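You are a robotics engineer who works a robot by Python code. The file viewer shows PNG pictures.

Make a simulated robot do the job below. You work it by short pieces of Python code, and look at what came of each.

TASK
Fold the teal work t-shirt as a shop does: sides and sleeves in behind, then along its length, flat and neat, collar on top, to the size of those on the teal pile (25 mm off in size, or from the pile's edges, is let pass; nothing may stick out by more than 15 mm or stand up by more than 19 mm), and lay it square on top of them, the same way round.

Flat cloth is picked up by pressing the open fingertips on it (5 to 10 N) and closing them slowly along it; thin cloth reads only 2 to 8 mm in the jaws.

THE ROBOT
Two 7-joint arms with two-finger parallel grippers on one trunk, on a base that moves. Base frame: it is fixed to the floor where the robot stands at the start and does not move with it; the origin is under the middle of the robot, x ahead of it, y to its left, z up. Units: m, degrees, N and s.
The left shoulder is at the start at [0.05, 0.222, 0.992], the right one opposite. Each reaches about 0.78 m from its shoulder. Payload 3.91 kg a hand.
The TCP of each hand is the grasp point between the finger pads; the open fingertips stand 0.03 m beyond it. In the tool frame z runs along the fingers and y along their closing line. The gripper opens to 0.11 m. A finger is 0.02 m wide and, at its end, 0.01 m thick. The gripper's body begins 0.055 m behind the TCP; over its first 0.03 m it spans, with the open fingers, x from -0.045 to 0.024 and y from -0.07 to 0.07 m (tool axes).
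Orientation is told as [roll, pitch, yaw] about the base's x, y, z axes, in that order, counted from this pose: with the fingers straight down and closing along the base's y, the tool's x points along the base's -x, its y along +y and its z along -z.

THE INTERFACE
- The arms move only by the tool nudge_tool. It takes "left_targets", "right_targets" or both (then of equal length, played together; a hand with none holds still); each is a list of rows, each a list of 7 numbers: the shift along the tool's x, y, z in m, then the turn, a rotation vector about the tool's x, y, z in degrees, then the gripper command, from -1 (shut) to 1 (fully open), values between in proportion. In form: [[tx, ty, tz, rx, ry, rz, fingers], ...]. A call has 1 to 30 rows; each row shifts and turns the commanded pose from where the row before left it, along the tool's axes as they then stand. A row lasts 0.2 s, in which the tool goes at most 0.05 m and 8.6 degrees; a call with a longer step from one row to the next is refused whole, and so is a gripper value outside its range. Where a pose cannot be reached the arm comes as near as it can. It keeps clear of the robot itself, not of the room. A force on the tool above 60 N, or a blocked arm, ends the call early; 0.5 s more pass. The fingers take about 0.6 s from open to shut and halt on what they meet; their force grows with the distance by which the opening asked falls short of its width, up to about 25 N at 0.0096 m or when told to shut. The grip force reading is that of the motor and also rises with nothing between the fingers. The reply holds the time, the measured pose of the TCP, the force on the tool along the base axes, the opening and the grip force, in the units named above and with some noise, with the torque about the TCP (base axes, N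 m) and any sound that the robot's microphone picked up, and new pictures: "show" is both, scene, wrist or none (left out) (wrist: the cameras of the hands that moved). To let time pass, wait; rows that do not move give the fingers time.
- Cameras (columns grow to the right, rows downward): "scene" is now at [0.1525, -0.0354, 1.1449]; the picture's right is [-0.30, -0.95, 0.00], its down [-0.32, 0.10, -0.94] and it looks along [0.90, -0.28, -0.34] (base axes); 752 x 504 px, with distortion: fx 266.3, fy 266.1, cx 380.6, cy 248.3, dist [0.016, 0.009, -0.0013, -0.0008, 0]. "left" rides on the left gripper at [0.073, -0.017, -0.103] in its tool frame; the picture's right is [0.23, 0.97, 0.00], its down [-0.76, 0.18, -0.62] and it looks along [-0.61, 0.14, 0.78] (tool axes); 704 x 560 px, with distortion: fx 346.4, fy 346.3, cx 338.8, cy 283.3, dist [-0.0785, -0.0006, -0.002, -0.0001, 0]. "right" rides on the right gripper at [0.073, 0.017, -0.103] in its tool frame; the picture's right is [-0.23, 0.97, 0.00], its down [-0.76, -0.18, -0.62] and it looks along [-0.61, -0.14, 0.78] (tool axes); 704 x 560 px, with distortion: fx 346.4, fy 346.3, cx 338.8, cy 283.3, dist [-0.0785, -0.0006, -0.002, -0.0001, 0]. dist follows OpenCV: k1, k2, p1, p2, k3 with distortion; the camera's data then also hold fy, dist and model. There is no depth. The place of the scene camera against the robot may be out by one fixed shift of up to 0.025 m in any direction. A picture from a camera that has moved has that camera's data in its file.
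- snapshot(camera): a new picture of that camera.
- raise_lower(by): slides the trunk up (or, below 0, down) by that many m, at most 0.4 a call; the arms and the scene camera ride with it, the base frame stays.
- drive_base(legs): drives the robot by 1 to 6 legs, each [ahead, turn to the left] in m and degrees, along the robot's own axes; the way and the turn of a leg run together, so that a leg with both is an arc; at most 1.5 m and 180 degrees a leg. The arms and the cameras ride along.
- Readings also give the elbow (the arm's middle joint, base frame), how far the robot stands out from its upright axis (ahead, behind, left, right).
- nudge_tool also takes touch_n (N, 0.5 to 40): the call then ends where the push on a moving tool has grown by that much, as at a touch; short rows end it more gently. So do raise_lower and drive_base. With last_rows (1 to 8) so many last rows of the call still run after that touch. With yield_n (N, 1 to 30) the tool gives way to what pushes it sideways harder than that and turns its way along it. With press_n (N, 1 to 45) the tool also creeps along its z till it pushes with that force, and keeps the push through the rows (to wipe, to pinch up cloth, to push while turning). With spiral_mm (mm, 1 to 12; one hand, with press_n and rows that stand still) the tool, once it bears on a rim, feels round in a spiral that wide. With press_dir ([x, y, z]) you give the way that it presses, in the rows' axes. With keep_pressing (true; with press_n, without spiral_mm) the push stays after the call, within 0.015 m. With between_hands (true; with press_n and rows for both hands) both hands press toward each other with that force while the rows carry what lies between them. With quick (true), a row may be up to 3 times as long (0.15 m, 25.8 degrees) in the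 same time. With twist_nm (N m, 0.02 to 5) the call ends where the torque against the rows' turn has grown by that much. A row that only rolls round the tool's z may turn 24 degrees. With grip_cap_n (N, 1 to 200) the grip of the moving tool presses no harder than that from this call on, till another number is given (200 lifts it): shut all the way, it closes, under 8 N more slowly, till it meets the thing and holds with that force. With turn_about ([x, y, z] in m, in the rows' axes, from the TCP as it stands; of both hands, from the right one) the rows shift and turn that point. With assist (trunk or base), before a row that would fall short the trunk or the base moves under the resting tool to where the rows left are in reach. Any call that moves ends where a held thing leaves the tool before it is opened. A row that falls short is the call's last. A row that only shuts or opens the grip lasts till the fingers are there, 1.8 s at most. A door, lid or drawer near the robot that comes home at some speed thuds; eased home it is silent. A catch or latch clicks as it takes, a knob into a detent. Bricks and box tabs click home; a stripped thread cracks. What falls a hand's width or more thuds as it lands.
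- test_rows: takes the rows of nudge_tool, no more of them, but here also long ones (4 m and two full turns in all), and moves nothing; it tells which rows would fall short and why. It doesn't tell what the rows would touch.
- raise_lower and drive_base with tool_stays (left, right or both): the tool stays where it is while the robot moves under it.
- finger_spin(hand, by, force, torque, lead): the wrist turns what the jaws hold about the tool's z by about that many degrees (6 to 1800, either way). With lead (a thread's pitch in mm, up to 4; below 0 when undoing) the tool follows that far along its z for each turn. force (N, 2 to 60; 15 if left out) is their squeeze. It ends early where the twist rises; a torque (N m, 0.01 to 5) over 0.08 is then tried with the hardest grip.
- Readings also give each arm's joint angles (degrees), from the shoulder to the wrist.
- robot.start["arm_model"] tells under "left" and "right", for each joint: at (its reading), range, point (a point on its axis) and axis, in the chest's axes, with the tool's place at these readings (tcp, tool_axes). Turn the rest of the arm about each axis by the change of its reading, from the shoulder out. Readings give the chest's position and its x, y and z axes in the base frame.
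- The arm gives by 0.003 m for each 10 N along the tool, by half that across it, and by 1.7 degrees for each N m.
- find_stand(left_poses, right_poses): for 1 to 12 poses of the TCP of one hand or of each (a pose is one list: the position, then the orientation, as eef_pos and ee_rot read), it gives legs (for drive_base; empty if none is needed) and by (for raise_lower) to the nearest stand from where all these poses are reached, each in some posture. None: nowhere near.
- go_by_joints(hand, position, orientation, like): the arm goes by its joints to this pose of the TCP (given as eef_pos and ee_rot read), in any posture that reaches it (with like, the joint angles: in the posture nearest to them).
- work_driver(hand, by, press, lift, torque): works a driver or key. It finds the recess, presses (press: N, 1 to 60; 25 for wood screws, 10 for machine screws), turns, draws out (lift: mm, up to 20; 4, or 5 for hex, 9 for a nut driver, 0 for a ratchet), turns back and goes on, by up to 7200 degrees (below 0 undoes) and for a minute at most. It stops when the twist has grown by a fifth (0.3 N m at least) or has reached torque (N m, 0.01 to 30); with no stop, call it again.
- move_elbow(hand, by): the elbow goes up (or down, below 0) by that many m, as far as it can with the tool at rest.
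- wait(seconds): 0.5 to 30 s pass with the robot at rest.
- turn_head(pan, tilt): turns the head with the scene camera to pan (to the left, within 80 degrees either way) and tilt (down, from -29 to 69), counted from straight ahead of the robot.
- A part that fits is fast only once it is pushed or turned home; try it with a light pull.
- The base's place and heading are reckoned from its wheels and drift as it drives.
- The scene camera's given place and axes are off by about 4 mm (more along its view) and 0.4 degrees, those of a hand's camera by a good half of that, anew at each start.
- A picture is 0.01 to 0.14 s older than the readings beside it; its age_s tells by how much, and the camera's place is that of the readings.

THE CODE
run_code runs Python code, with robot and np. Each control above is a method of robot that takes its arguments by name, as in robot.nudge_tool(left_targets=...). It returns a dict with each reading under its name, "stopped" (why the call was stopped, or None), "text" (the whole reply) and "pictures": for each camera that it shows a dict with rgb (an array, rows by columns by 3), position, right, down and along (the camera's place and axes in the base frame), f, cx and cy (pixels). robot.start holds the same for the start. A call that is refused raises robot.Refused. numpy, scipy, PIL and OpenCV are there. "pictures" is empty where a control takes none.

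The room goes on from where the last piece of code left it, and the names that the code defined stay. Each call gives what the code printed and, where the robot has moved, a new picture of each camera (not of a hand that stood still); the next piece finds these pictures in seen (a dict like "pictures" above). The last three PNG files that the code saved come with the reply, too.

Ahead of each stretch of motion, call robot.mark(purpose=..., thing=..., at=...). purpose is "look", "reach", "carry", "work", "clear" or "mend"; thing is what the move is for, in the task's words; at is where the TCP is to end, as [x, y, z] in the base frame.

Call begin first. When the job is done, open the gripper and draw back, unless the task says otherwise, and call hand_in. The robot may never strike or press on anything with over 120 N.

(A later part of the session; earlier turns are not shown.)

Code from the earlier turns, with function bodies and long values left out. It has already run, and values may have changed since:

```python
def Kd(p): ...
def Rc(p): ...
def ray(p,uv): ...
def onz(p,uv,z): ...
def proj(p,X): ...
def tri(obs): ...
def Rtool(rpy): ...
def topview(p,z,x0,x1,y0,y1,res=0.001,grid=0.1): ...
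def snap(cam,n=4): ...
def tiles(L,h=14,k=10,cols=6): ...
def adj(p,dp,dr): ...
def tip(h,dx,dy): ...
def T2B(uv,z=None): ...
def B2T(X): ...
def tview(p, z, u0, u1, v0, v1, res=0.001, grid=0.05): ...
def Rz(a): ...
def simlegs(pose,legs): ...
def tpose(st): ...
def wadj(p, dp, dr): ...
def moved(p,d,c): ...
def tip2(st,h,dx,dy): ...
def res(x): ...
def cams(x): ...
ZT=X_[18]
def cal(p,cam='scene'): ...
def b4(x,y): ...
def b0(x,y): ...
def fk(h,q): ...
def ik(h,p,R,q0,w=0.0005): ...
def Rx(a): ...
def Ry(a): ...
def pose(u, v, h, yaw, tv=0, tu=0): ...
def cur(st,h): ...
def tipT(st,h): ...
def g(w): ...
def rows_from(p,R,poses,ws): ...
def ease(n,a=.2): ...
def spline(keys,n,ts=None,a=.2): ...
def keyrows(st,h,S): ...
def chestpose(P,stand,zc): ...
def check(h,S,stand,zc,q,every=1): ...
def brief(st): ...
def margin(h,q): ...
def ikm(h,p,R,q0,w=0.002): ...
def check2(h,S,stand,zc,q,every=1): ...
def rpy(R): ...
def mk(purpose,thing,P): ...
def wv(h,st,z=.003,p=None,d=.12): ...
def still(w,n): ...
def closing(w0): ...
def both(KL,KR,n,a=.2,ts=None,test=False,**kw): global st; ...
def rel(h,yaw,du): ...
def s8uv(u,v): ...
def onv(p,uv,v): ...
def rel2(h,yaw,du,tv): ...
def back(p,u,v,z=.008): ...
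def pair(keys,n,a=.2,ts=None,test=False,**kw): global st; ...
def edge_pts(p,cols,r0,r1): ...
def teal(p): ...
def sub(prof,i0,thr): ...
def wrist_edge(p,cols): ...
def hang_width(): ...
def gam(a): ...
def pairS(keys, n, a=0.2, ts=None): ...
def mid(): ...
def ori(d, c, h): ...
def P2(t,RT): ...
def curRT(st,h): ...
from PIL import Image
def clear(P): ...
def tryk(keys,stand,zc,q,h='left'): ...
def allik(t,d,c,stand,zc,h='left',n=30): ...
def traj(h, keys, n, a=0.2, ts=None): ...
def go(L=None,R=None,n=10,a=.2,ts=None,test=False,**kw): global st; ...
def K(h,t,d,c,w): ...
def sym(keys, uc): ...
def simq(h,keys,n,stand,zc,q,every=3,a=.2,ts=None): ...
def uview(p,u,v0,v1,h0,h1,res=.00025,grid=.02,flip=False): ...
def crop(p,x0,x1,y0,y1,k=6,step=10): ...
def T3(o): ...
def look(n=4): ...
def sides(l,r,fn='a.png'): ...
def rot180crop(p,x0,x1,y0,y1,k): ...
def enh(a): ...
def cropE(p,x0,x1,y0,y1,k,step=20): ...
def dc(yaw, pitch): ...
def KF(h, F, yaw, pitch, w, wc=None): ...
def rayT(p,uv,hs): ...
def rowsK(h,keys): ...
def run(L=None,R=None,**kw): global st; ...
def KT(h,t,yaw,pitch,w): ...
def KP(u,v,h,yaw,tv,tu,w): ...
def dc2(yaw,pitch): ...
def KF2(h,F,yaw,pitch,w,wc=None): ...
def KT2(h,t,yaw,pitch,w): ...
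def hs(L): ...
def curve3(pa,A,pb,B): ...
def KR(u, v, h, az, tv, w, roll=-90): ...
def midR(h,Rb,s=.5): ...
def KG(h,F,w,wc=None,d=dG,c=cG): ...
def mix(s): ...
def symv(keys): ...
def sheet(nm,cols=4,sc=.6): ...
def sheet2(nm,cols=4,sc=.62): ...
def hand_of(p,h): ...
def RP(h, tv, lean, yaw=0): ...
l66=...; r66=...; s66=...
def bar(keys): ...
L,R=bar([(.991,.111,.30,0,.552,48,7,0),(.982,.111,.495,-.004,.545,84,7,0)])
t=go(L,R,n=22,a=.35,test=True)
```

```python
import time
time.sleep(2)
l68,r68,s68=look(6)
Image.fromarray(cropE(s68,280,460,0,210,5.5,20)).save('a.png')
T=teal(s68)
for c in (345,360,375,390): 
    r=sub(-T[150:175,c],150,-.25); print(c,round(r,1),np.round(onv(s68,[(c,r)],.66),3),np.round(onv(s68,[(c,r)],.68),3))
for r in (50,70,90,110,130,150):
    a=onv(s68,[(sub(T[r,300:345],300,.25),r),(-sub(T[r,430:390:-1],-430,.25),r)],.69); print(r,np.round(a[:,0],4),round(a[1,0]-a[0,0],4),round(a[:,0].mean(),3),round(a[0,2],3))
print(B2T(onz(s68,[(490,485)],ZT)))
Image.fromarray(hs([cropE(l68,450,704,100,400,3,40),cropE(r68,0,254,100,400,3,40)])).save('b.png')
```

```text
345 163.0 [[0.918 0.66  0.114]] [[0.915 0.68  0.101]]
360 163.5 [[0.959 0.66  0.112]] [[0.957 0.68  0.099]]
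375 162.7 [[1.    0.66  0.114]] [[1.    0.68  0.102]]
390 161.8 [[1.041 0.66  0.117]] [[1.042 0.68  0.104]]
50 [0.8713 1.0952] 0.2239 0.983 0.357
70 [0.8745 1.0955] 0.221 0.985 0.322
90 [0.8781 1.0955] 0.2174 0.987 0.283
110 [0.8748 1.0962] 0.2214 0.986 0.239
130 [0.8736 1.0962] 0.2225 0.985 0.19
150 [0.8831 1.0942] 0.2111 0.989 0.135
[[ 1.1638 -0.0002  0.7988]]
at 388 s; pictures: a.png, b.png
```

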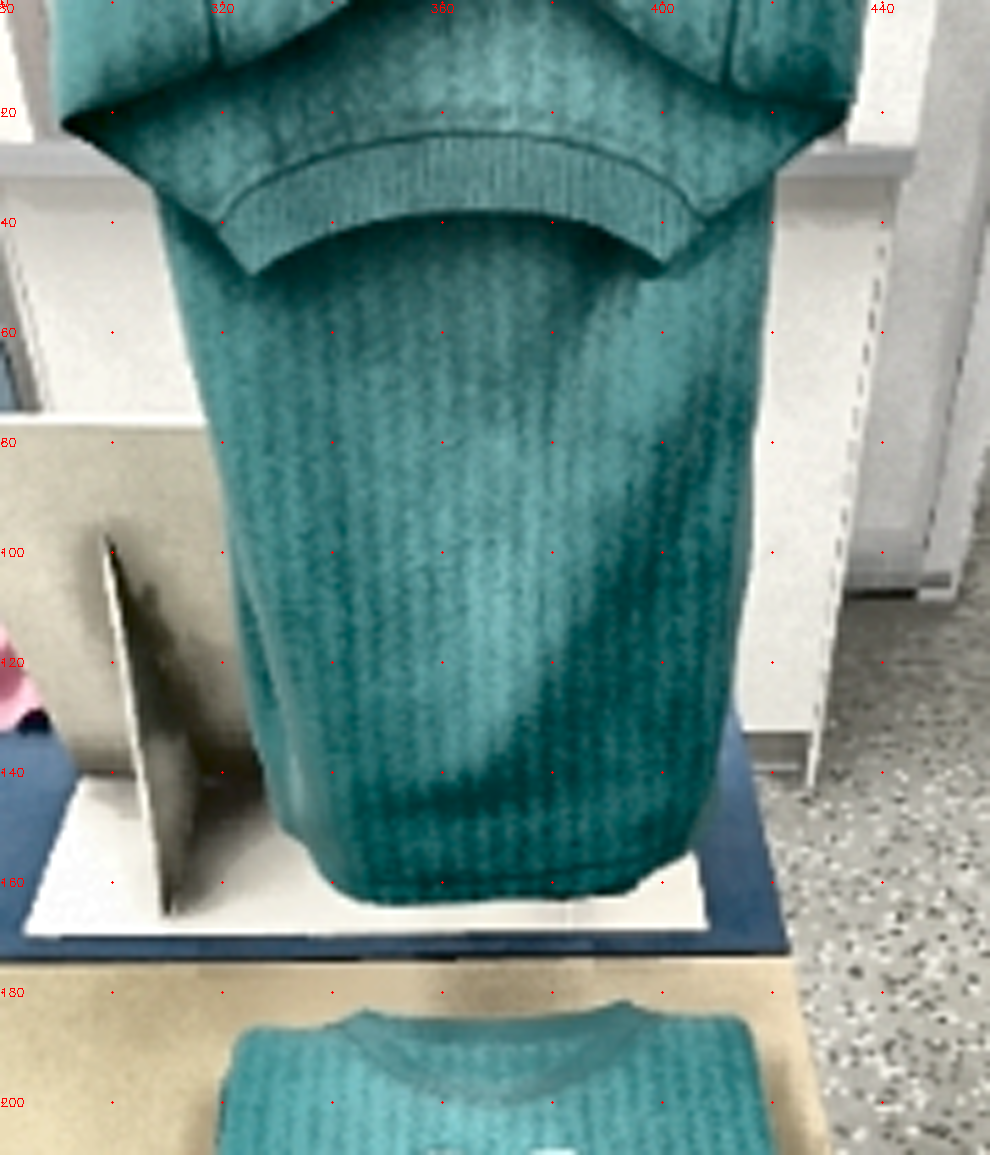

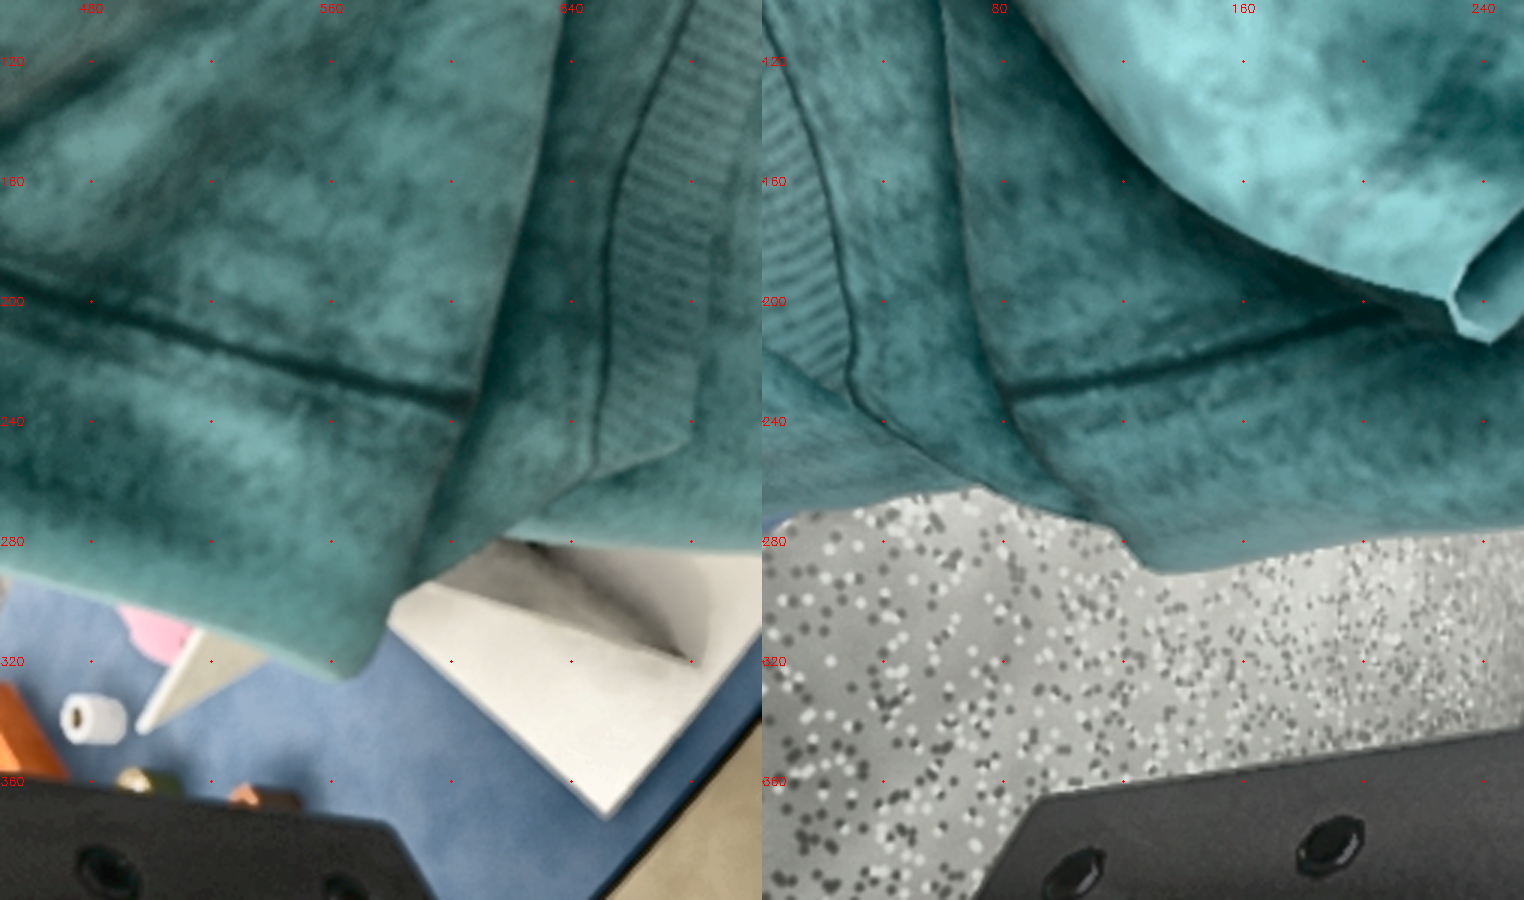

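```python
L,R=bar([(.9825,.111,.68,-.005,.478,82,7,0)])
t=go(L,R,n=8,a=.4,test=True); print(t)
if 'every row' in t:
    mk('carry','teal work t-shirt, onto the teal pile',P2(np.array([1.10,.45,.07]),RP('right',20,5)))
    go(L,R,n=8,a=.4)
    time.sleep(1)
    l69,r69,s69=look(6)
    Image.fromarray(cropE(s69,280,460,20,240,5.5,20)).save('a.png')
    for c in (345,360,375,390): print(np.round(rayT(s69,(c,184),[.03,.04,.05]),3).tolist())
```

```text
left_targets max step 0.013 0.4
right_targets max step 0.012 0.3
every row is in reach
t 390.6 stopped None stand [ 0.9941 -0.1339 89.1803] chest z 1.232
left tip [0.8718 0.6761 0.4781] F [ 0.2734 -2.4587 -1.6   ] w 0.0064 4.5 [97.3, 16.7, -88.4, 48.6, -146.3, 29.9, -29.5]
right tip [1.0928 0.6812 0.4781] F [0.2464 0.1982 0.5   ] w 0.0075 6.3 [97.4, 9.5, -88.8, 40.3, -144.0, 27.5, -31.7]
["left joints allow a turn about the tool's z of: [190.0, -230.0]", "right joints allow a turn about the tool's z of: [230.0, -180.0]"]
[[0.908, 0.681, 0.03], [0.91, 0.667, 0.04], [0.912, 0.653, 0.05]]
[[0.953, 0.68, 0.03], [0.954, 0.666, 0.04], [0.955, 0.653, 0.05]]
[[0.999, 0.68, 0.03], [0.999, 0.666, 0.04], [0.999, 0.652, 0.05]]
[[1.044, 0.679, 0.03], [1.043, 0.666, 0.04], [1.042, 0.652, 0.05]]
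at 392 s; pictures: scene, right, left, a.png
```

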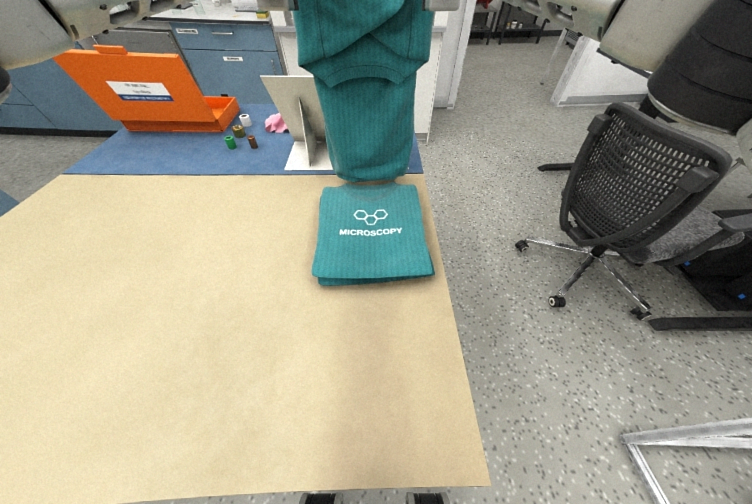

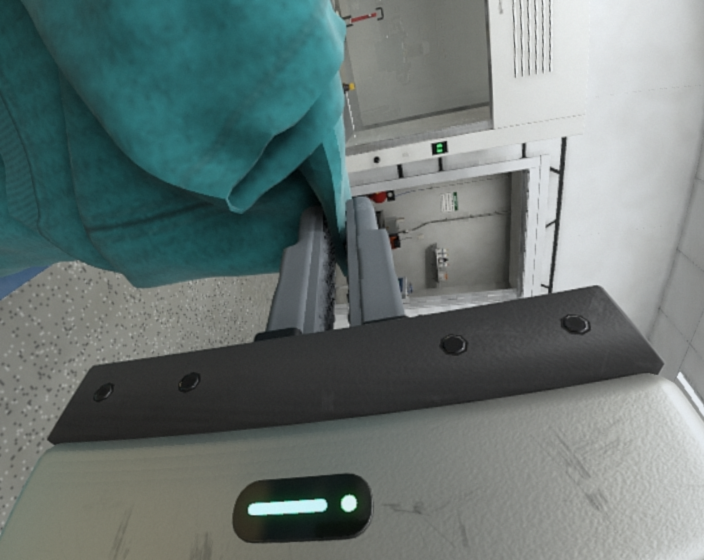

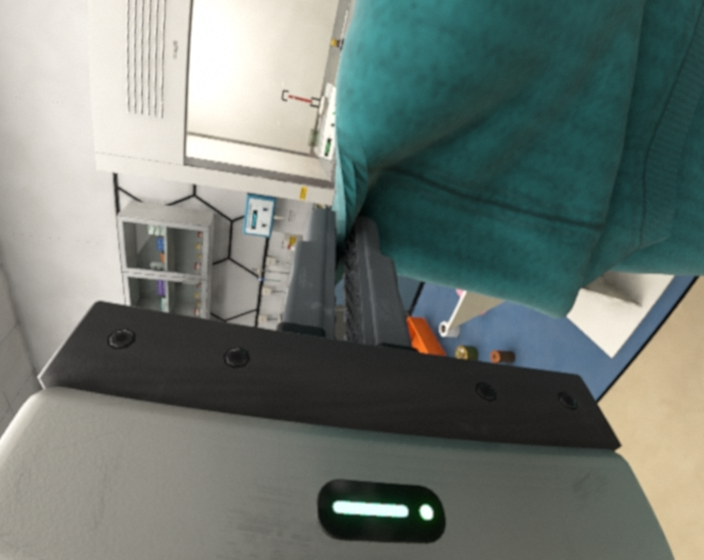

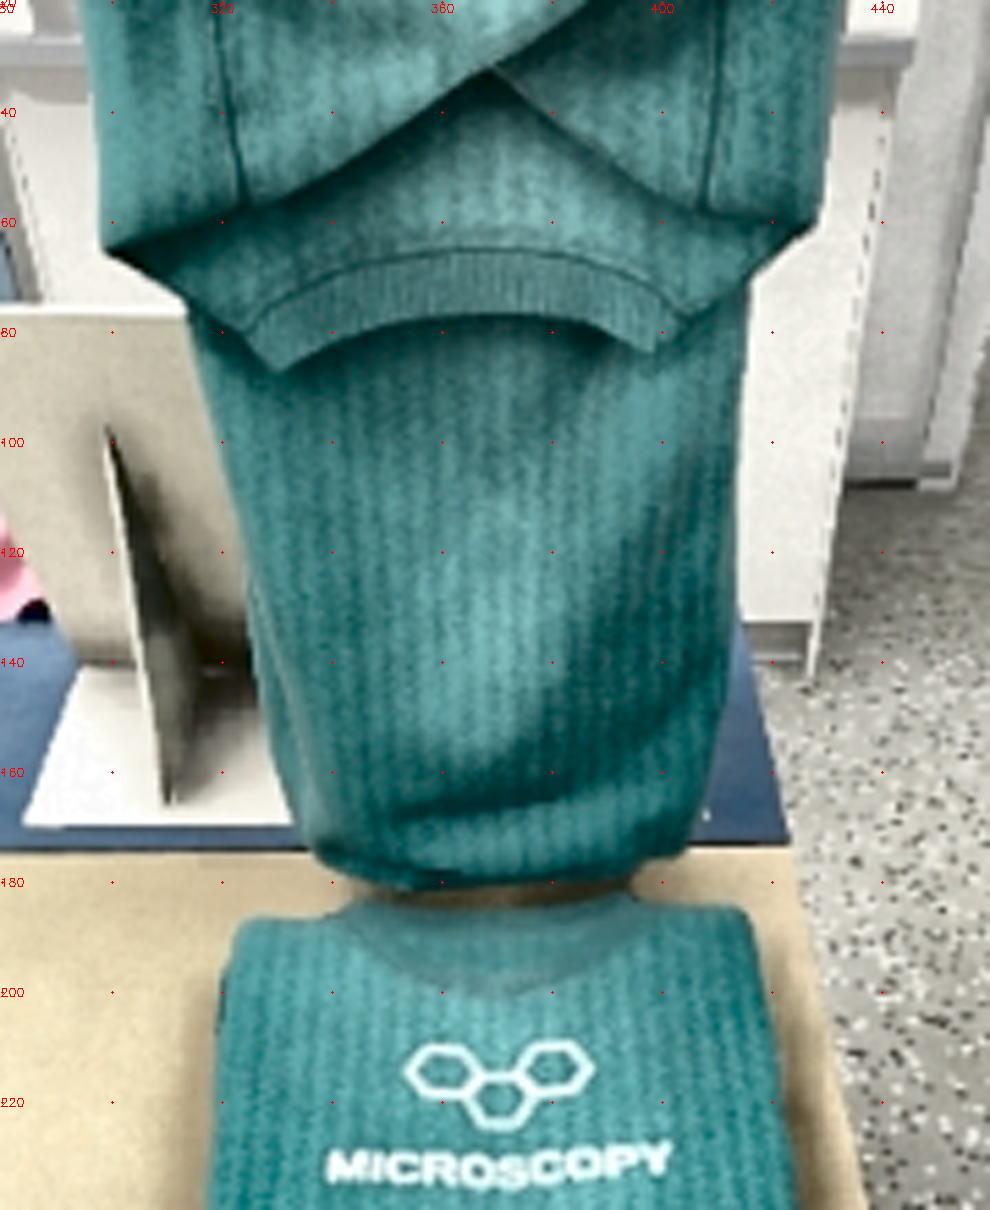

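```python
L,R=bar([(.982,.111,.669,-.005,.511,82,7,0),(.982,.111,.646,-.005,.509,82,7,0),(.982,.111,.62,-.005,.49,80,7,0),(.984,.111,.55,-.005,.424,70,7,0),(.987,.111,.45,-.005,.319,50,7,0),(.989,.111,.366,-.005,.231,32,6,0)])
ts=[0,3.5,7,10,15,22,29]
t=go(L,R,n=30,a=.1,ts=ts,test=True); print(t)
if 'every row' in t:
    mk('carry','teal work t-shirt, onto the teal pile',P2(*R[-1][:2]))
    go(L,R,n=30,a=.1,ts=ts)
    l70,r70,s70=look(6)
    Image.fromarray(cropE(s70,260,490,130,340,5,20)).save('a.png')
    Image.fromarray(np.hstack([gam(l70['rgb']),gam(r70['rgb'])])).save('b.png')
    Image.fromarray(np.hstack([gam(tview(p,ZT+0.045,0.78,1.2,0.28,0.78,res=0.0008)) for p in (l70,s70,r70)])).save('c.png')
```

```text
left_targets max step 0.021 3.0
right_targets max step 0.021 3.0
every row is in reach
t 398.5 stopped None stand [ 0.9941 -0.1339 89.1803] chest z 1.2331
left tip [0.8768 0.3641 0.2303] F [ 1.1919 -0.624  -1.3   ] w 0.0062 4.1 [89.7, 43.4, -93.5, 117.4, -122.4, 73.5, -11.6]
right tip [1.0995 0.3687 0.2308] F [-2.8926 -0.5412 -1.1   ] w 0.0073 5.7 [90.0, 40.1, -93.6, 114.6, -121.8, 72.7, -12.2]
["left joints allow a turn about the tool's z of: [180.0, -230.0]", "right joints allow a turn about the tool's z of: [230.0, -180.0]"]
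at 400 s; pictures: scene, right, left, a.png, b.png, c.png
```

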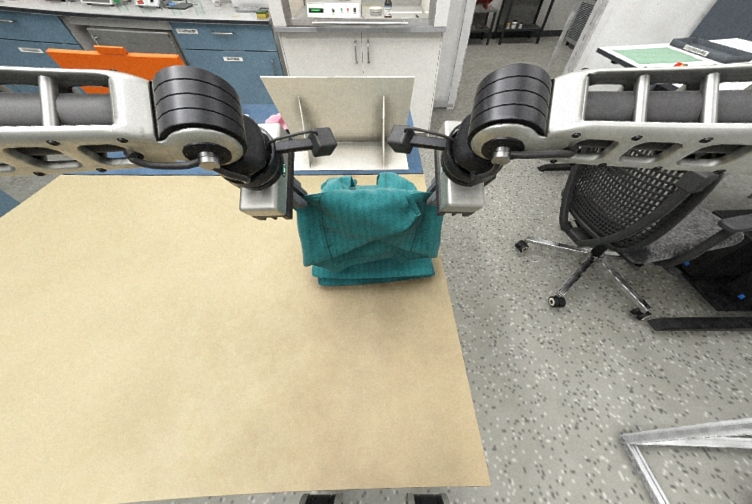

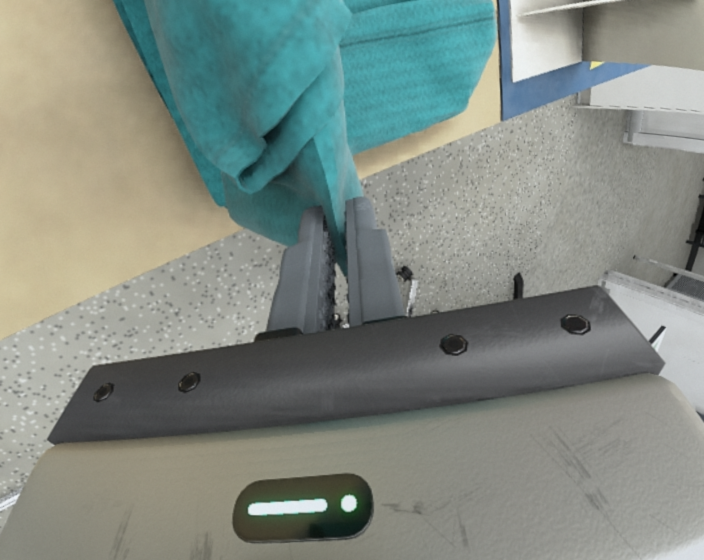

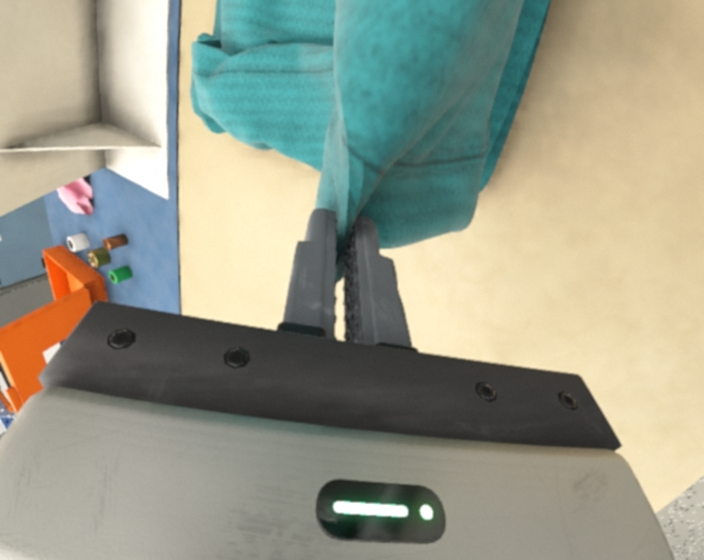

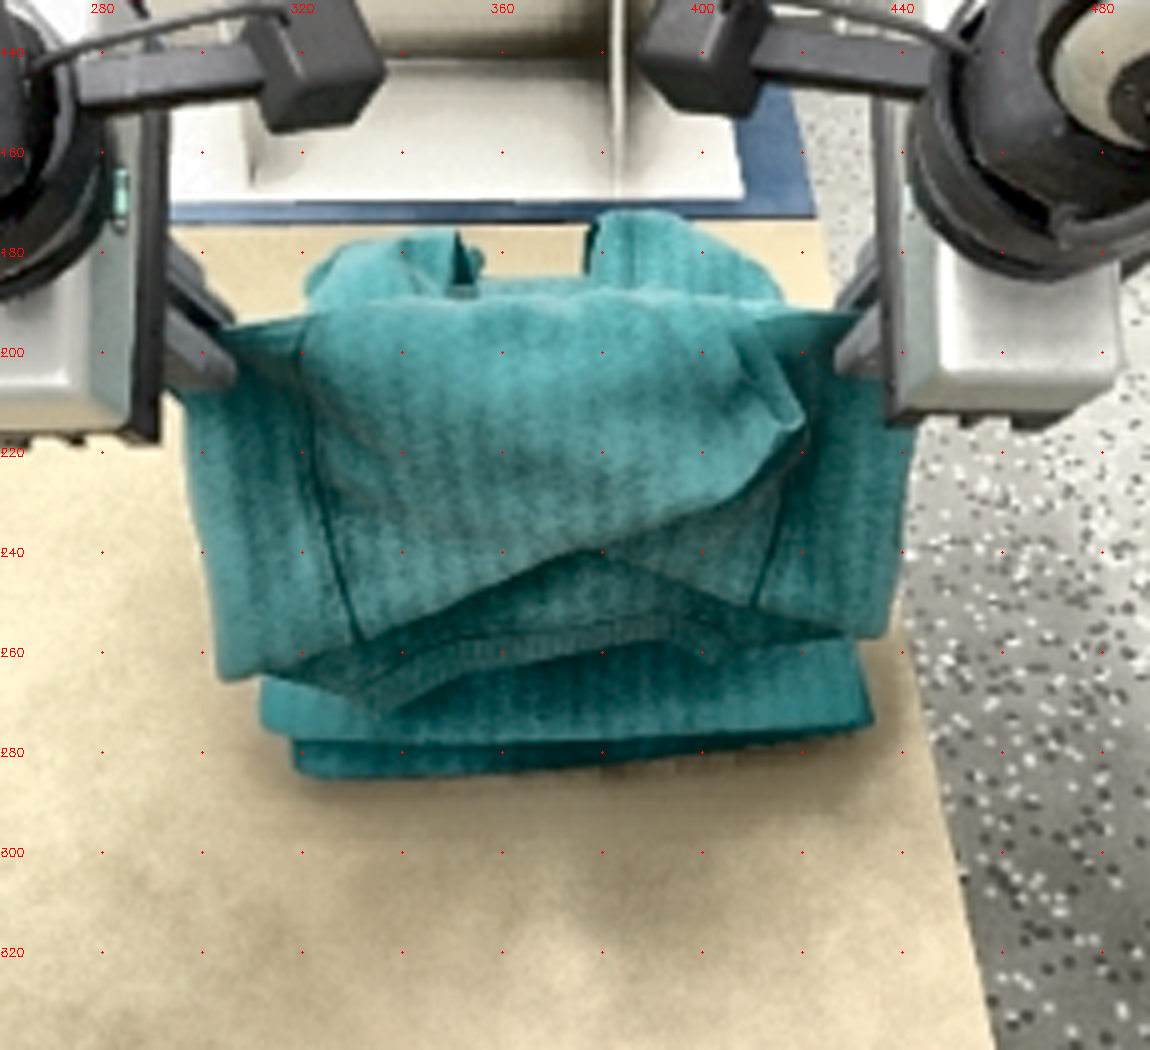

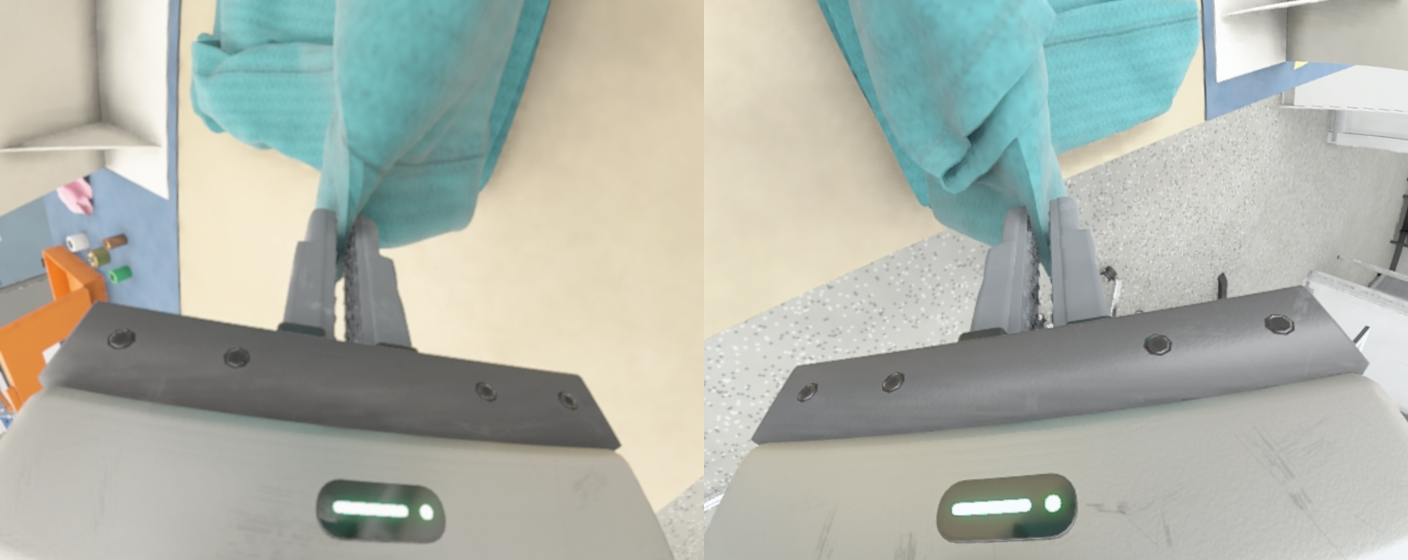

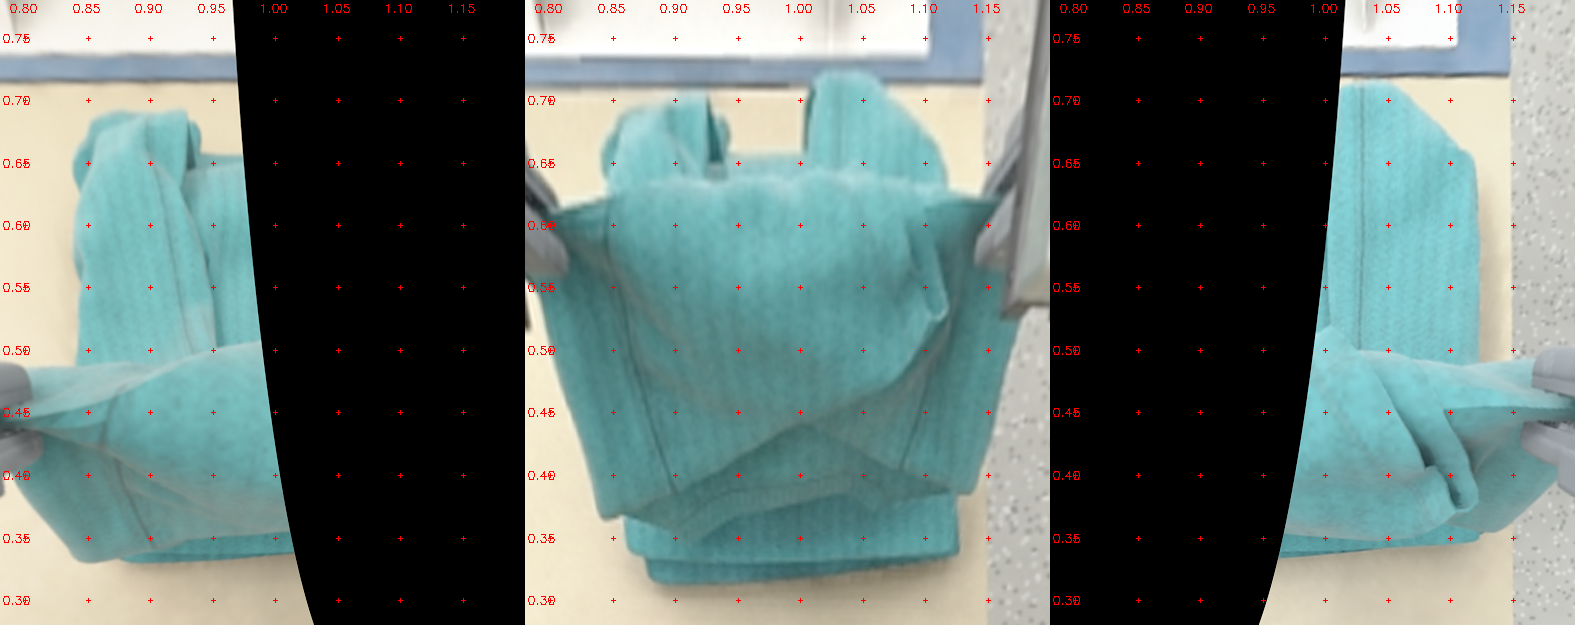

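```python
a=np.rot90(cropE(l70,180,350,0,190,5.5,10),-1) if False else cropE(l70,180,350,0,190,5.5,10)
b=cropE(r70,330,520,0,190,5.5,10)
Image.fromarray(hs([a,b])).save('a.png')
Image.fromarray(cropE(s70,310,430,160,205,14,5)).save('b.png')
for p in (l70,r70,s70): print(B2T(p['position'])-[0,0,ZT])
```

```text
[0.9358 0.3034 0.3575]
[1.0437 0.309  0.3581]
[1.0048 0.0105 0.5213]
at 400 s; pictures: a.png, b.png
```

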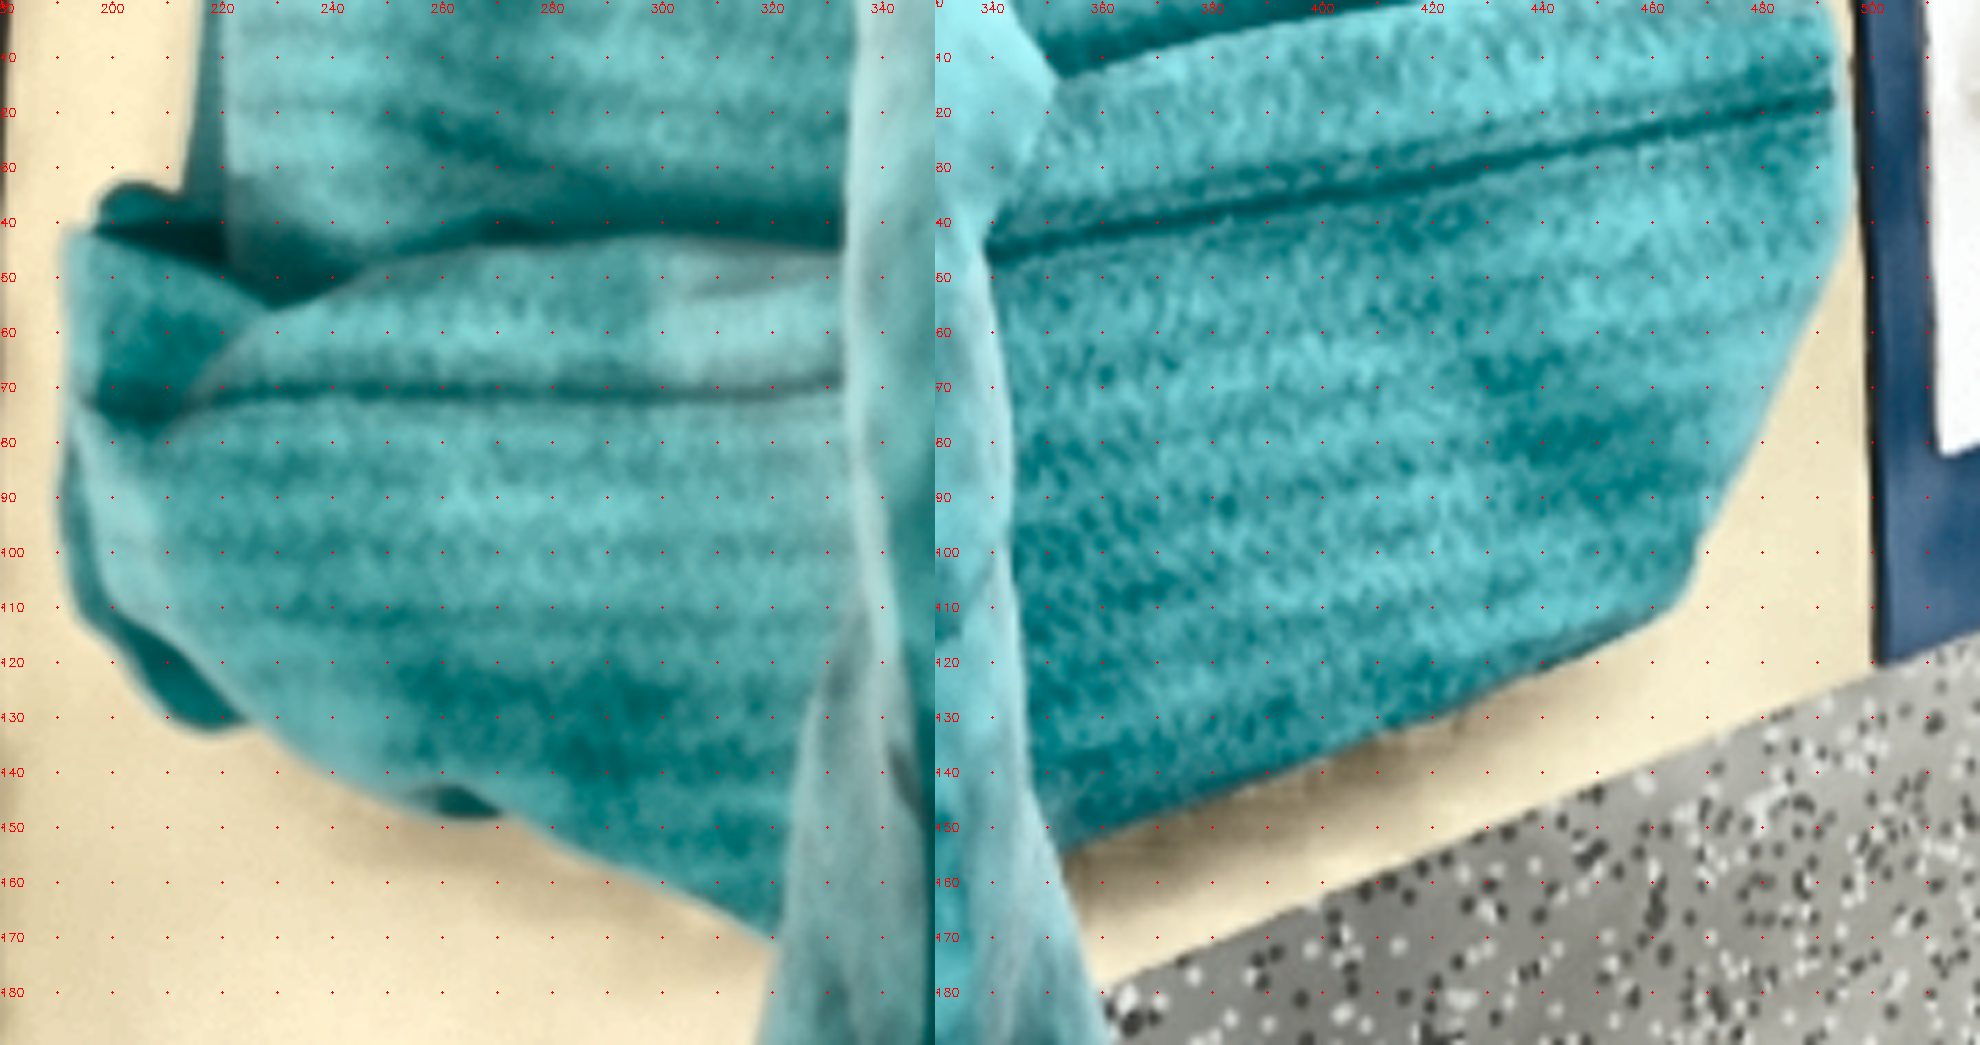

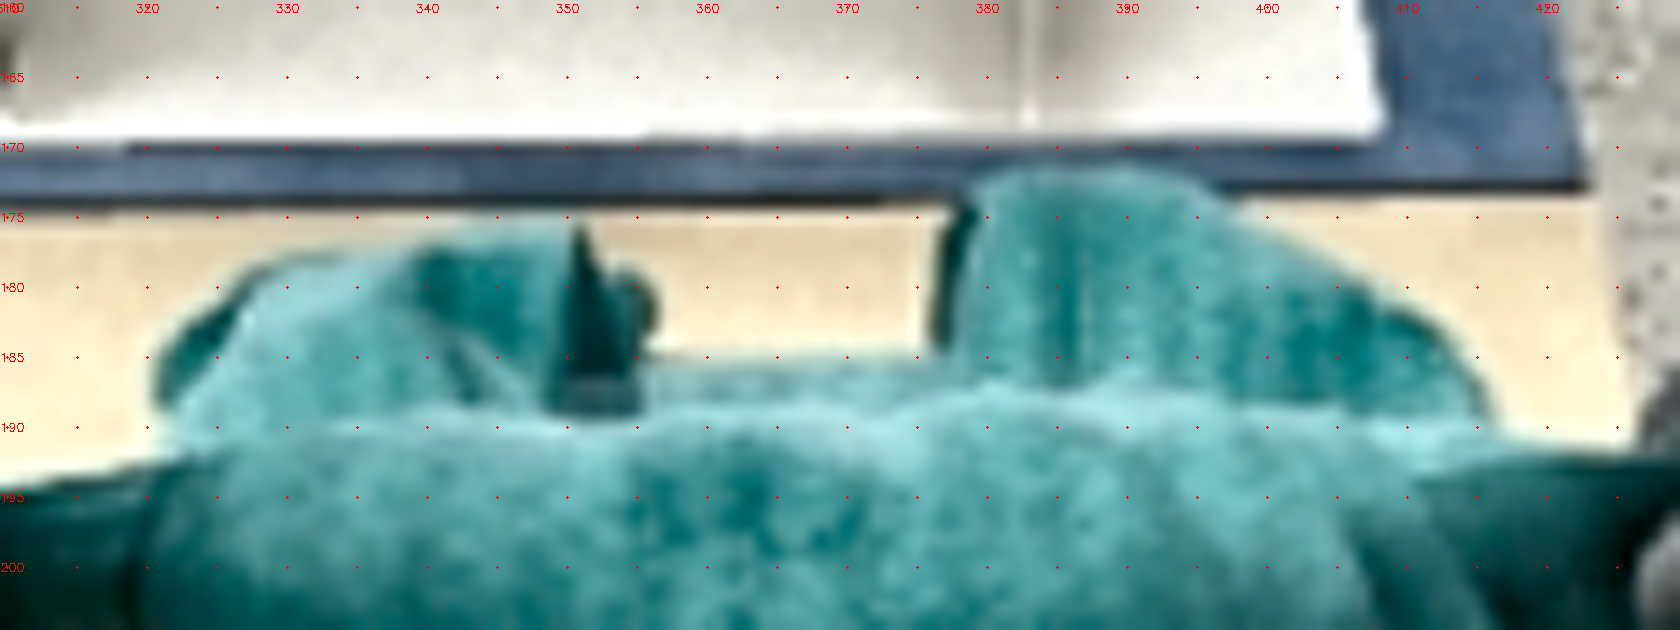

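```python
print('L inner corner',T3([(l70,(191.5,41.5)),(s70,(350.5,175.5))]))
print('L seam end',T3([(l70,(194,72)),(s70,(339.5,177.5))]))
print('L small loop',T3([(l70,(199,35)),(s70,(355,179))]))
print('L outer',T3([(l70,(197,113)),(s70,(328,178.7))]))
print('L outer2',T3([(l70,(216,133)),(s70,(320.7,186))]))
print('centre edge',T3([(l70,(214,22)),(s70,(360,185.3))]))
print('R seam end',T3([(r70,(493,17)),(s70,(385.5,171.7))]))
print('R mid',T3([(r70,(495,45)),(s70,(394,172.5))]))
print('R outer',T3([(r70,(466,106)),(s70,(412,182.3))]))
print('R outer',T3([(r70,(469,97)),(s70,(408,181))]))
```

```text
L inner corner (array([0.9306, 0.643 , 0.0856]), [0.0013, 0.0013])
L seam end (array([0.9023, 0.6325, 0.088 ]), [0.0002, 0.0002])
L small loop (array([0.9384, 0.6753, 0.0507]), [0.0021, 0.0021])
L outer (array([0.8682, 0.6238, 0.09  ]), [0.0038, 0.0038])
L outer2 (array([0.8532, 0.5957, 0.0875]), [0.0023, 0.0023])
centre edge (array([0.9534, 0.671 , 0.0328]), [0.0004, 0.0004])
R seam end (array([1.0299, 0.6579, 0.0873]), [0.0013, 0.0013])
R mid (array([1.0563, 0.6871, 0.0652]), [0.0014, 0.0014])
R outer (array([1.1004, 0.5992, 0.0955]), [0.0031, 0.0031])
R outer (array([1.0907, 0.5983, 0.1005]), [0.0045, 0.0045])
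at 400 s; pictures: none, as the robot has not moved
```

```python
L,R=bar([(.990,.111,.325,-.005,.228,20,6,0),(.991,.111,.311,-.005,.207,14,6,0),(.991,.111,.346,-.005,.196,14,6,0),(.990,.111,.402,-.005,.137,17,6,0),(.989,.111,.448,-.005,.083,22,6,0)])
ts=[0,4.5,7.5,11,16,21]
t=go(L,R,n=22,a=.12,ts=ts,test=True); print(t)
if 'every row' in t:
    mk('work','length fold of the teal work t-shirt',P2(*R[-1][:2]))
    go(L,R,n=22,a=.12,ts=ts)
    l71,r71,s71=look(6)
    Image.fromarray(cropE(s71,260,490,130,340,5,20)).save('a.png')
    Image.fromarray(np.hstack([gam(l71['rgb']),gam(r71['rgb'])])).save('b.png')
    Image.fromarray(np.hstack([gam(tview(p,ZT+0.055,0.78,1.2,0.24,0.78,res=0.0008)) for p in (l71,s71,r71)])).save('c.png')
```

```text
left_targets max step 0.019 2.9
right_targets max step 0.019 2.9
every row is in reach
t 406.4 stopped None stand [ 0.9941 -0.1339 89.1803] chest z 1.2322
left tip [0.8781 0.4454 0.083 ] F [-0.2142 -1.1464  0.7   ] w 0.0062 4.3 [76.0, 29.1, -96.7, 79.4, -115.7, 57.4, -31.5]
right tip [1.1008 0.4504 0.0828] F [-2.5257  0.7685 -1.1   ] w 0.0073 5.6 [76.4, 25.4, -97.1, 75.8, -114.9, 57.2, -32.8]
["left joints allow a turn about the tool's z of: [150.0, -240.0]", "right joints allow a turn about the tool's z of: [240.0, -140.0]"]
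at 408 s; pictures: scene, right, left, a.png, b.png, c.png
```

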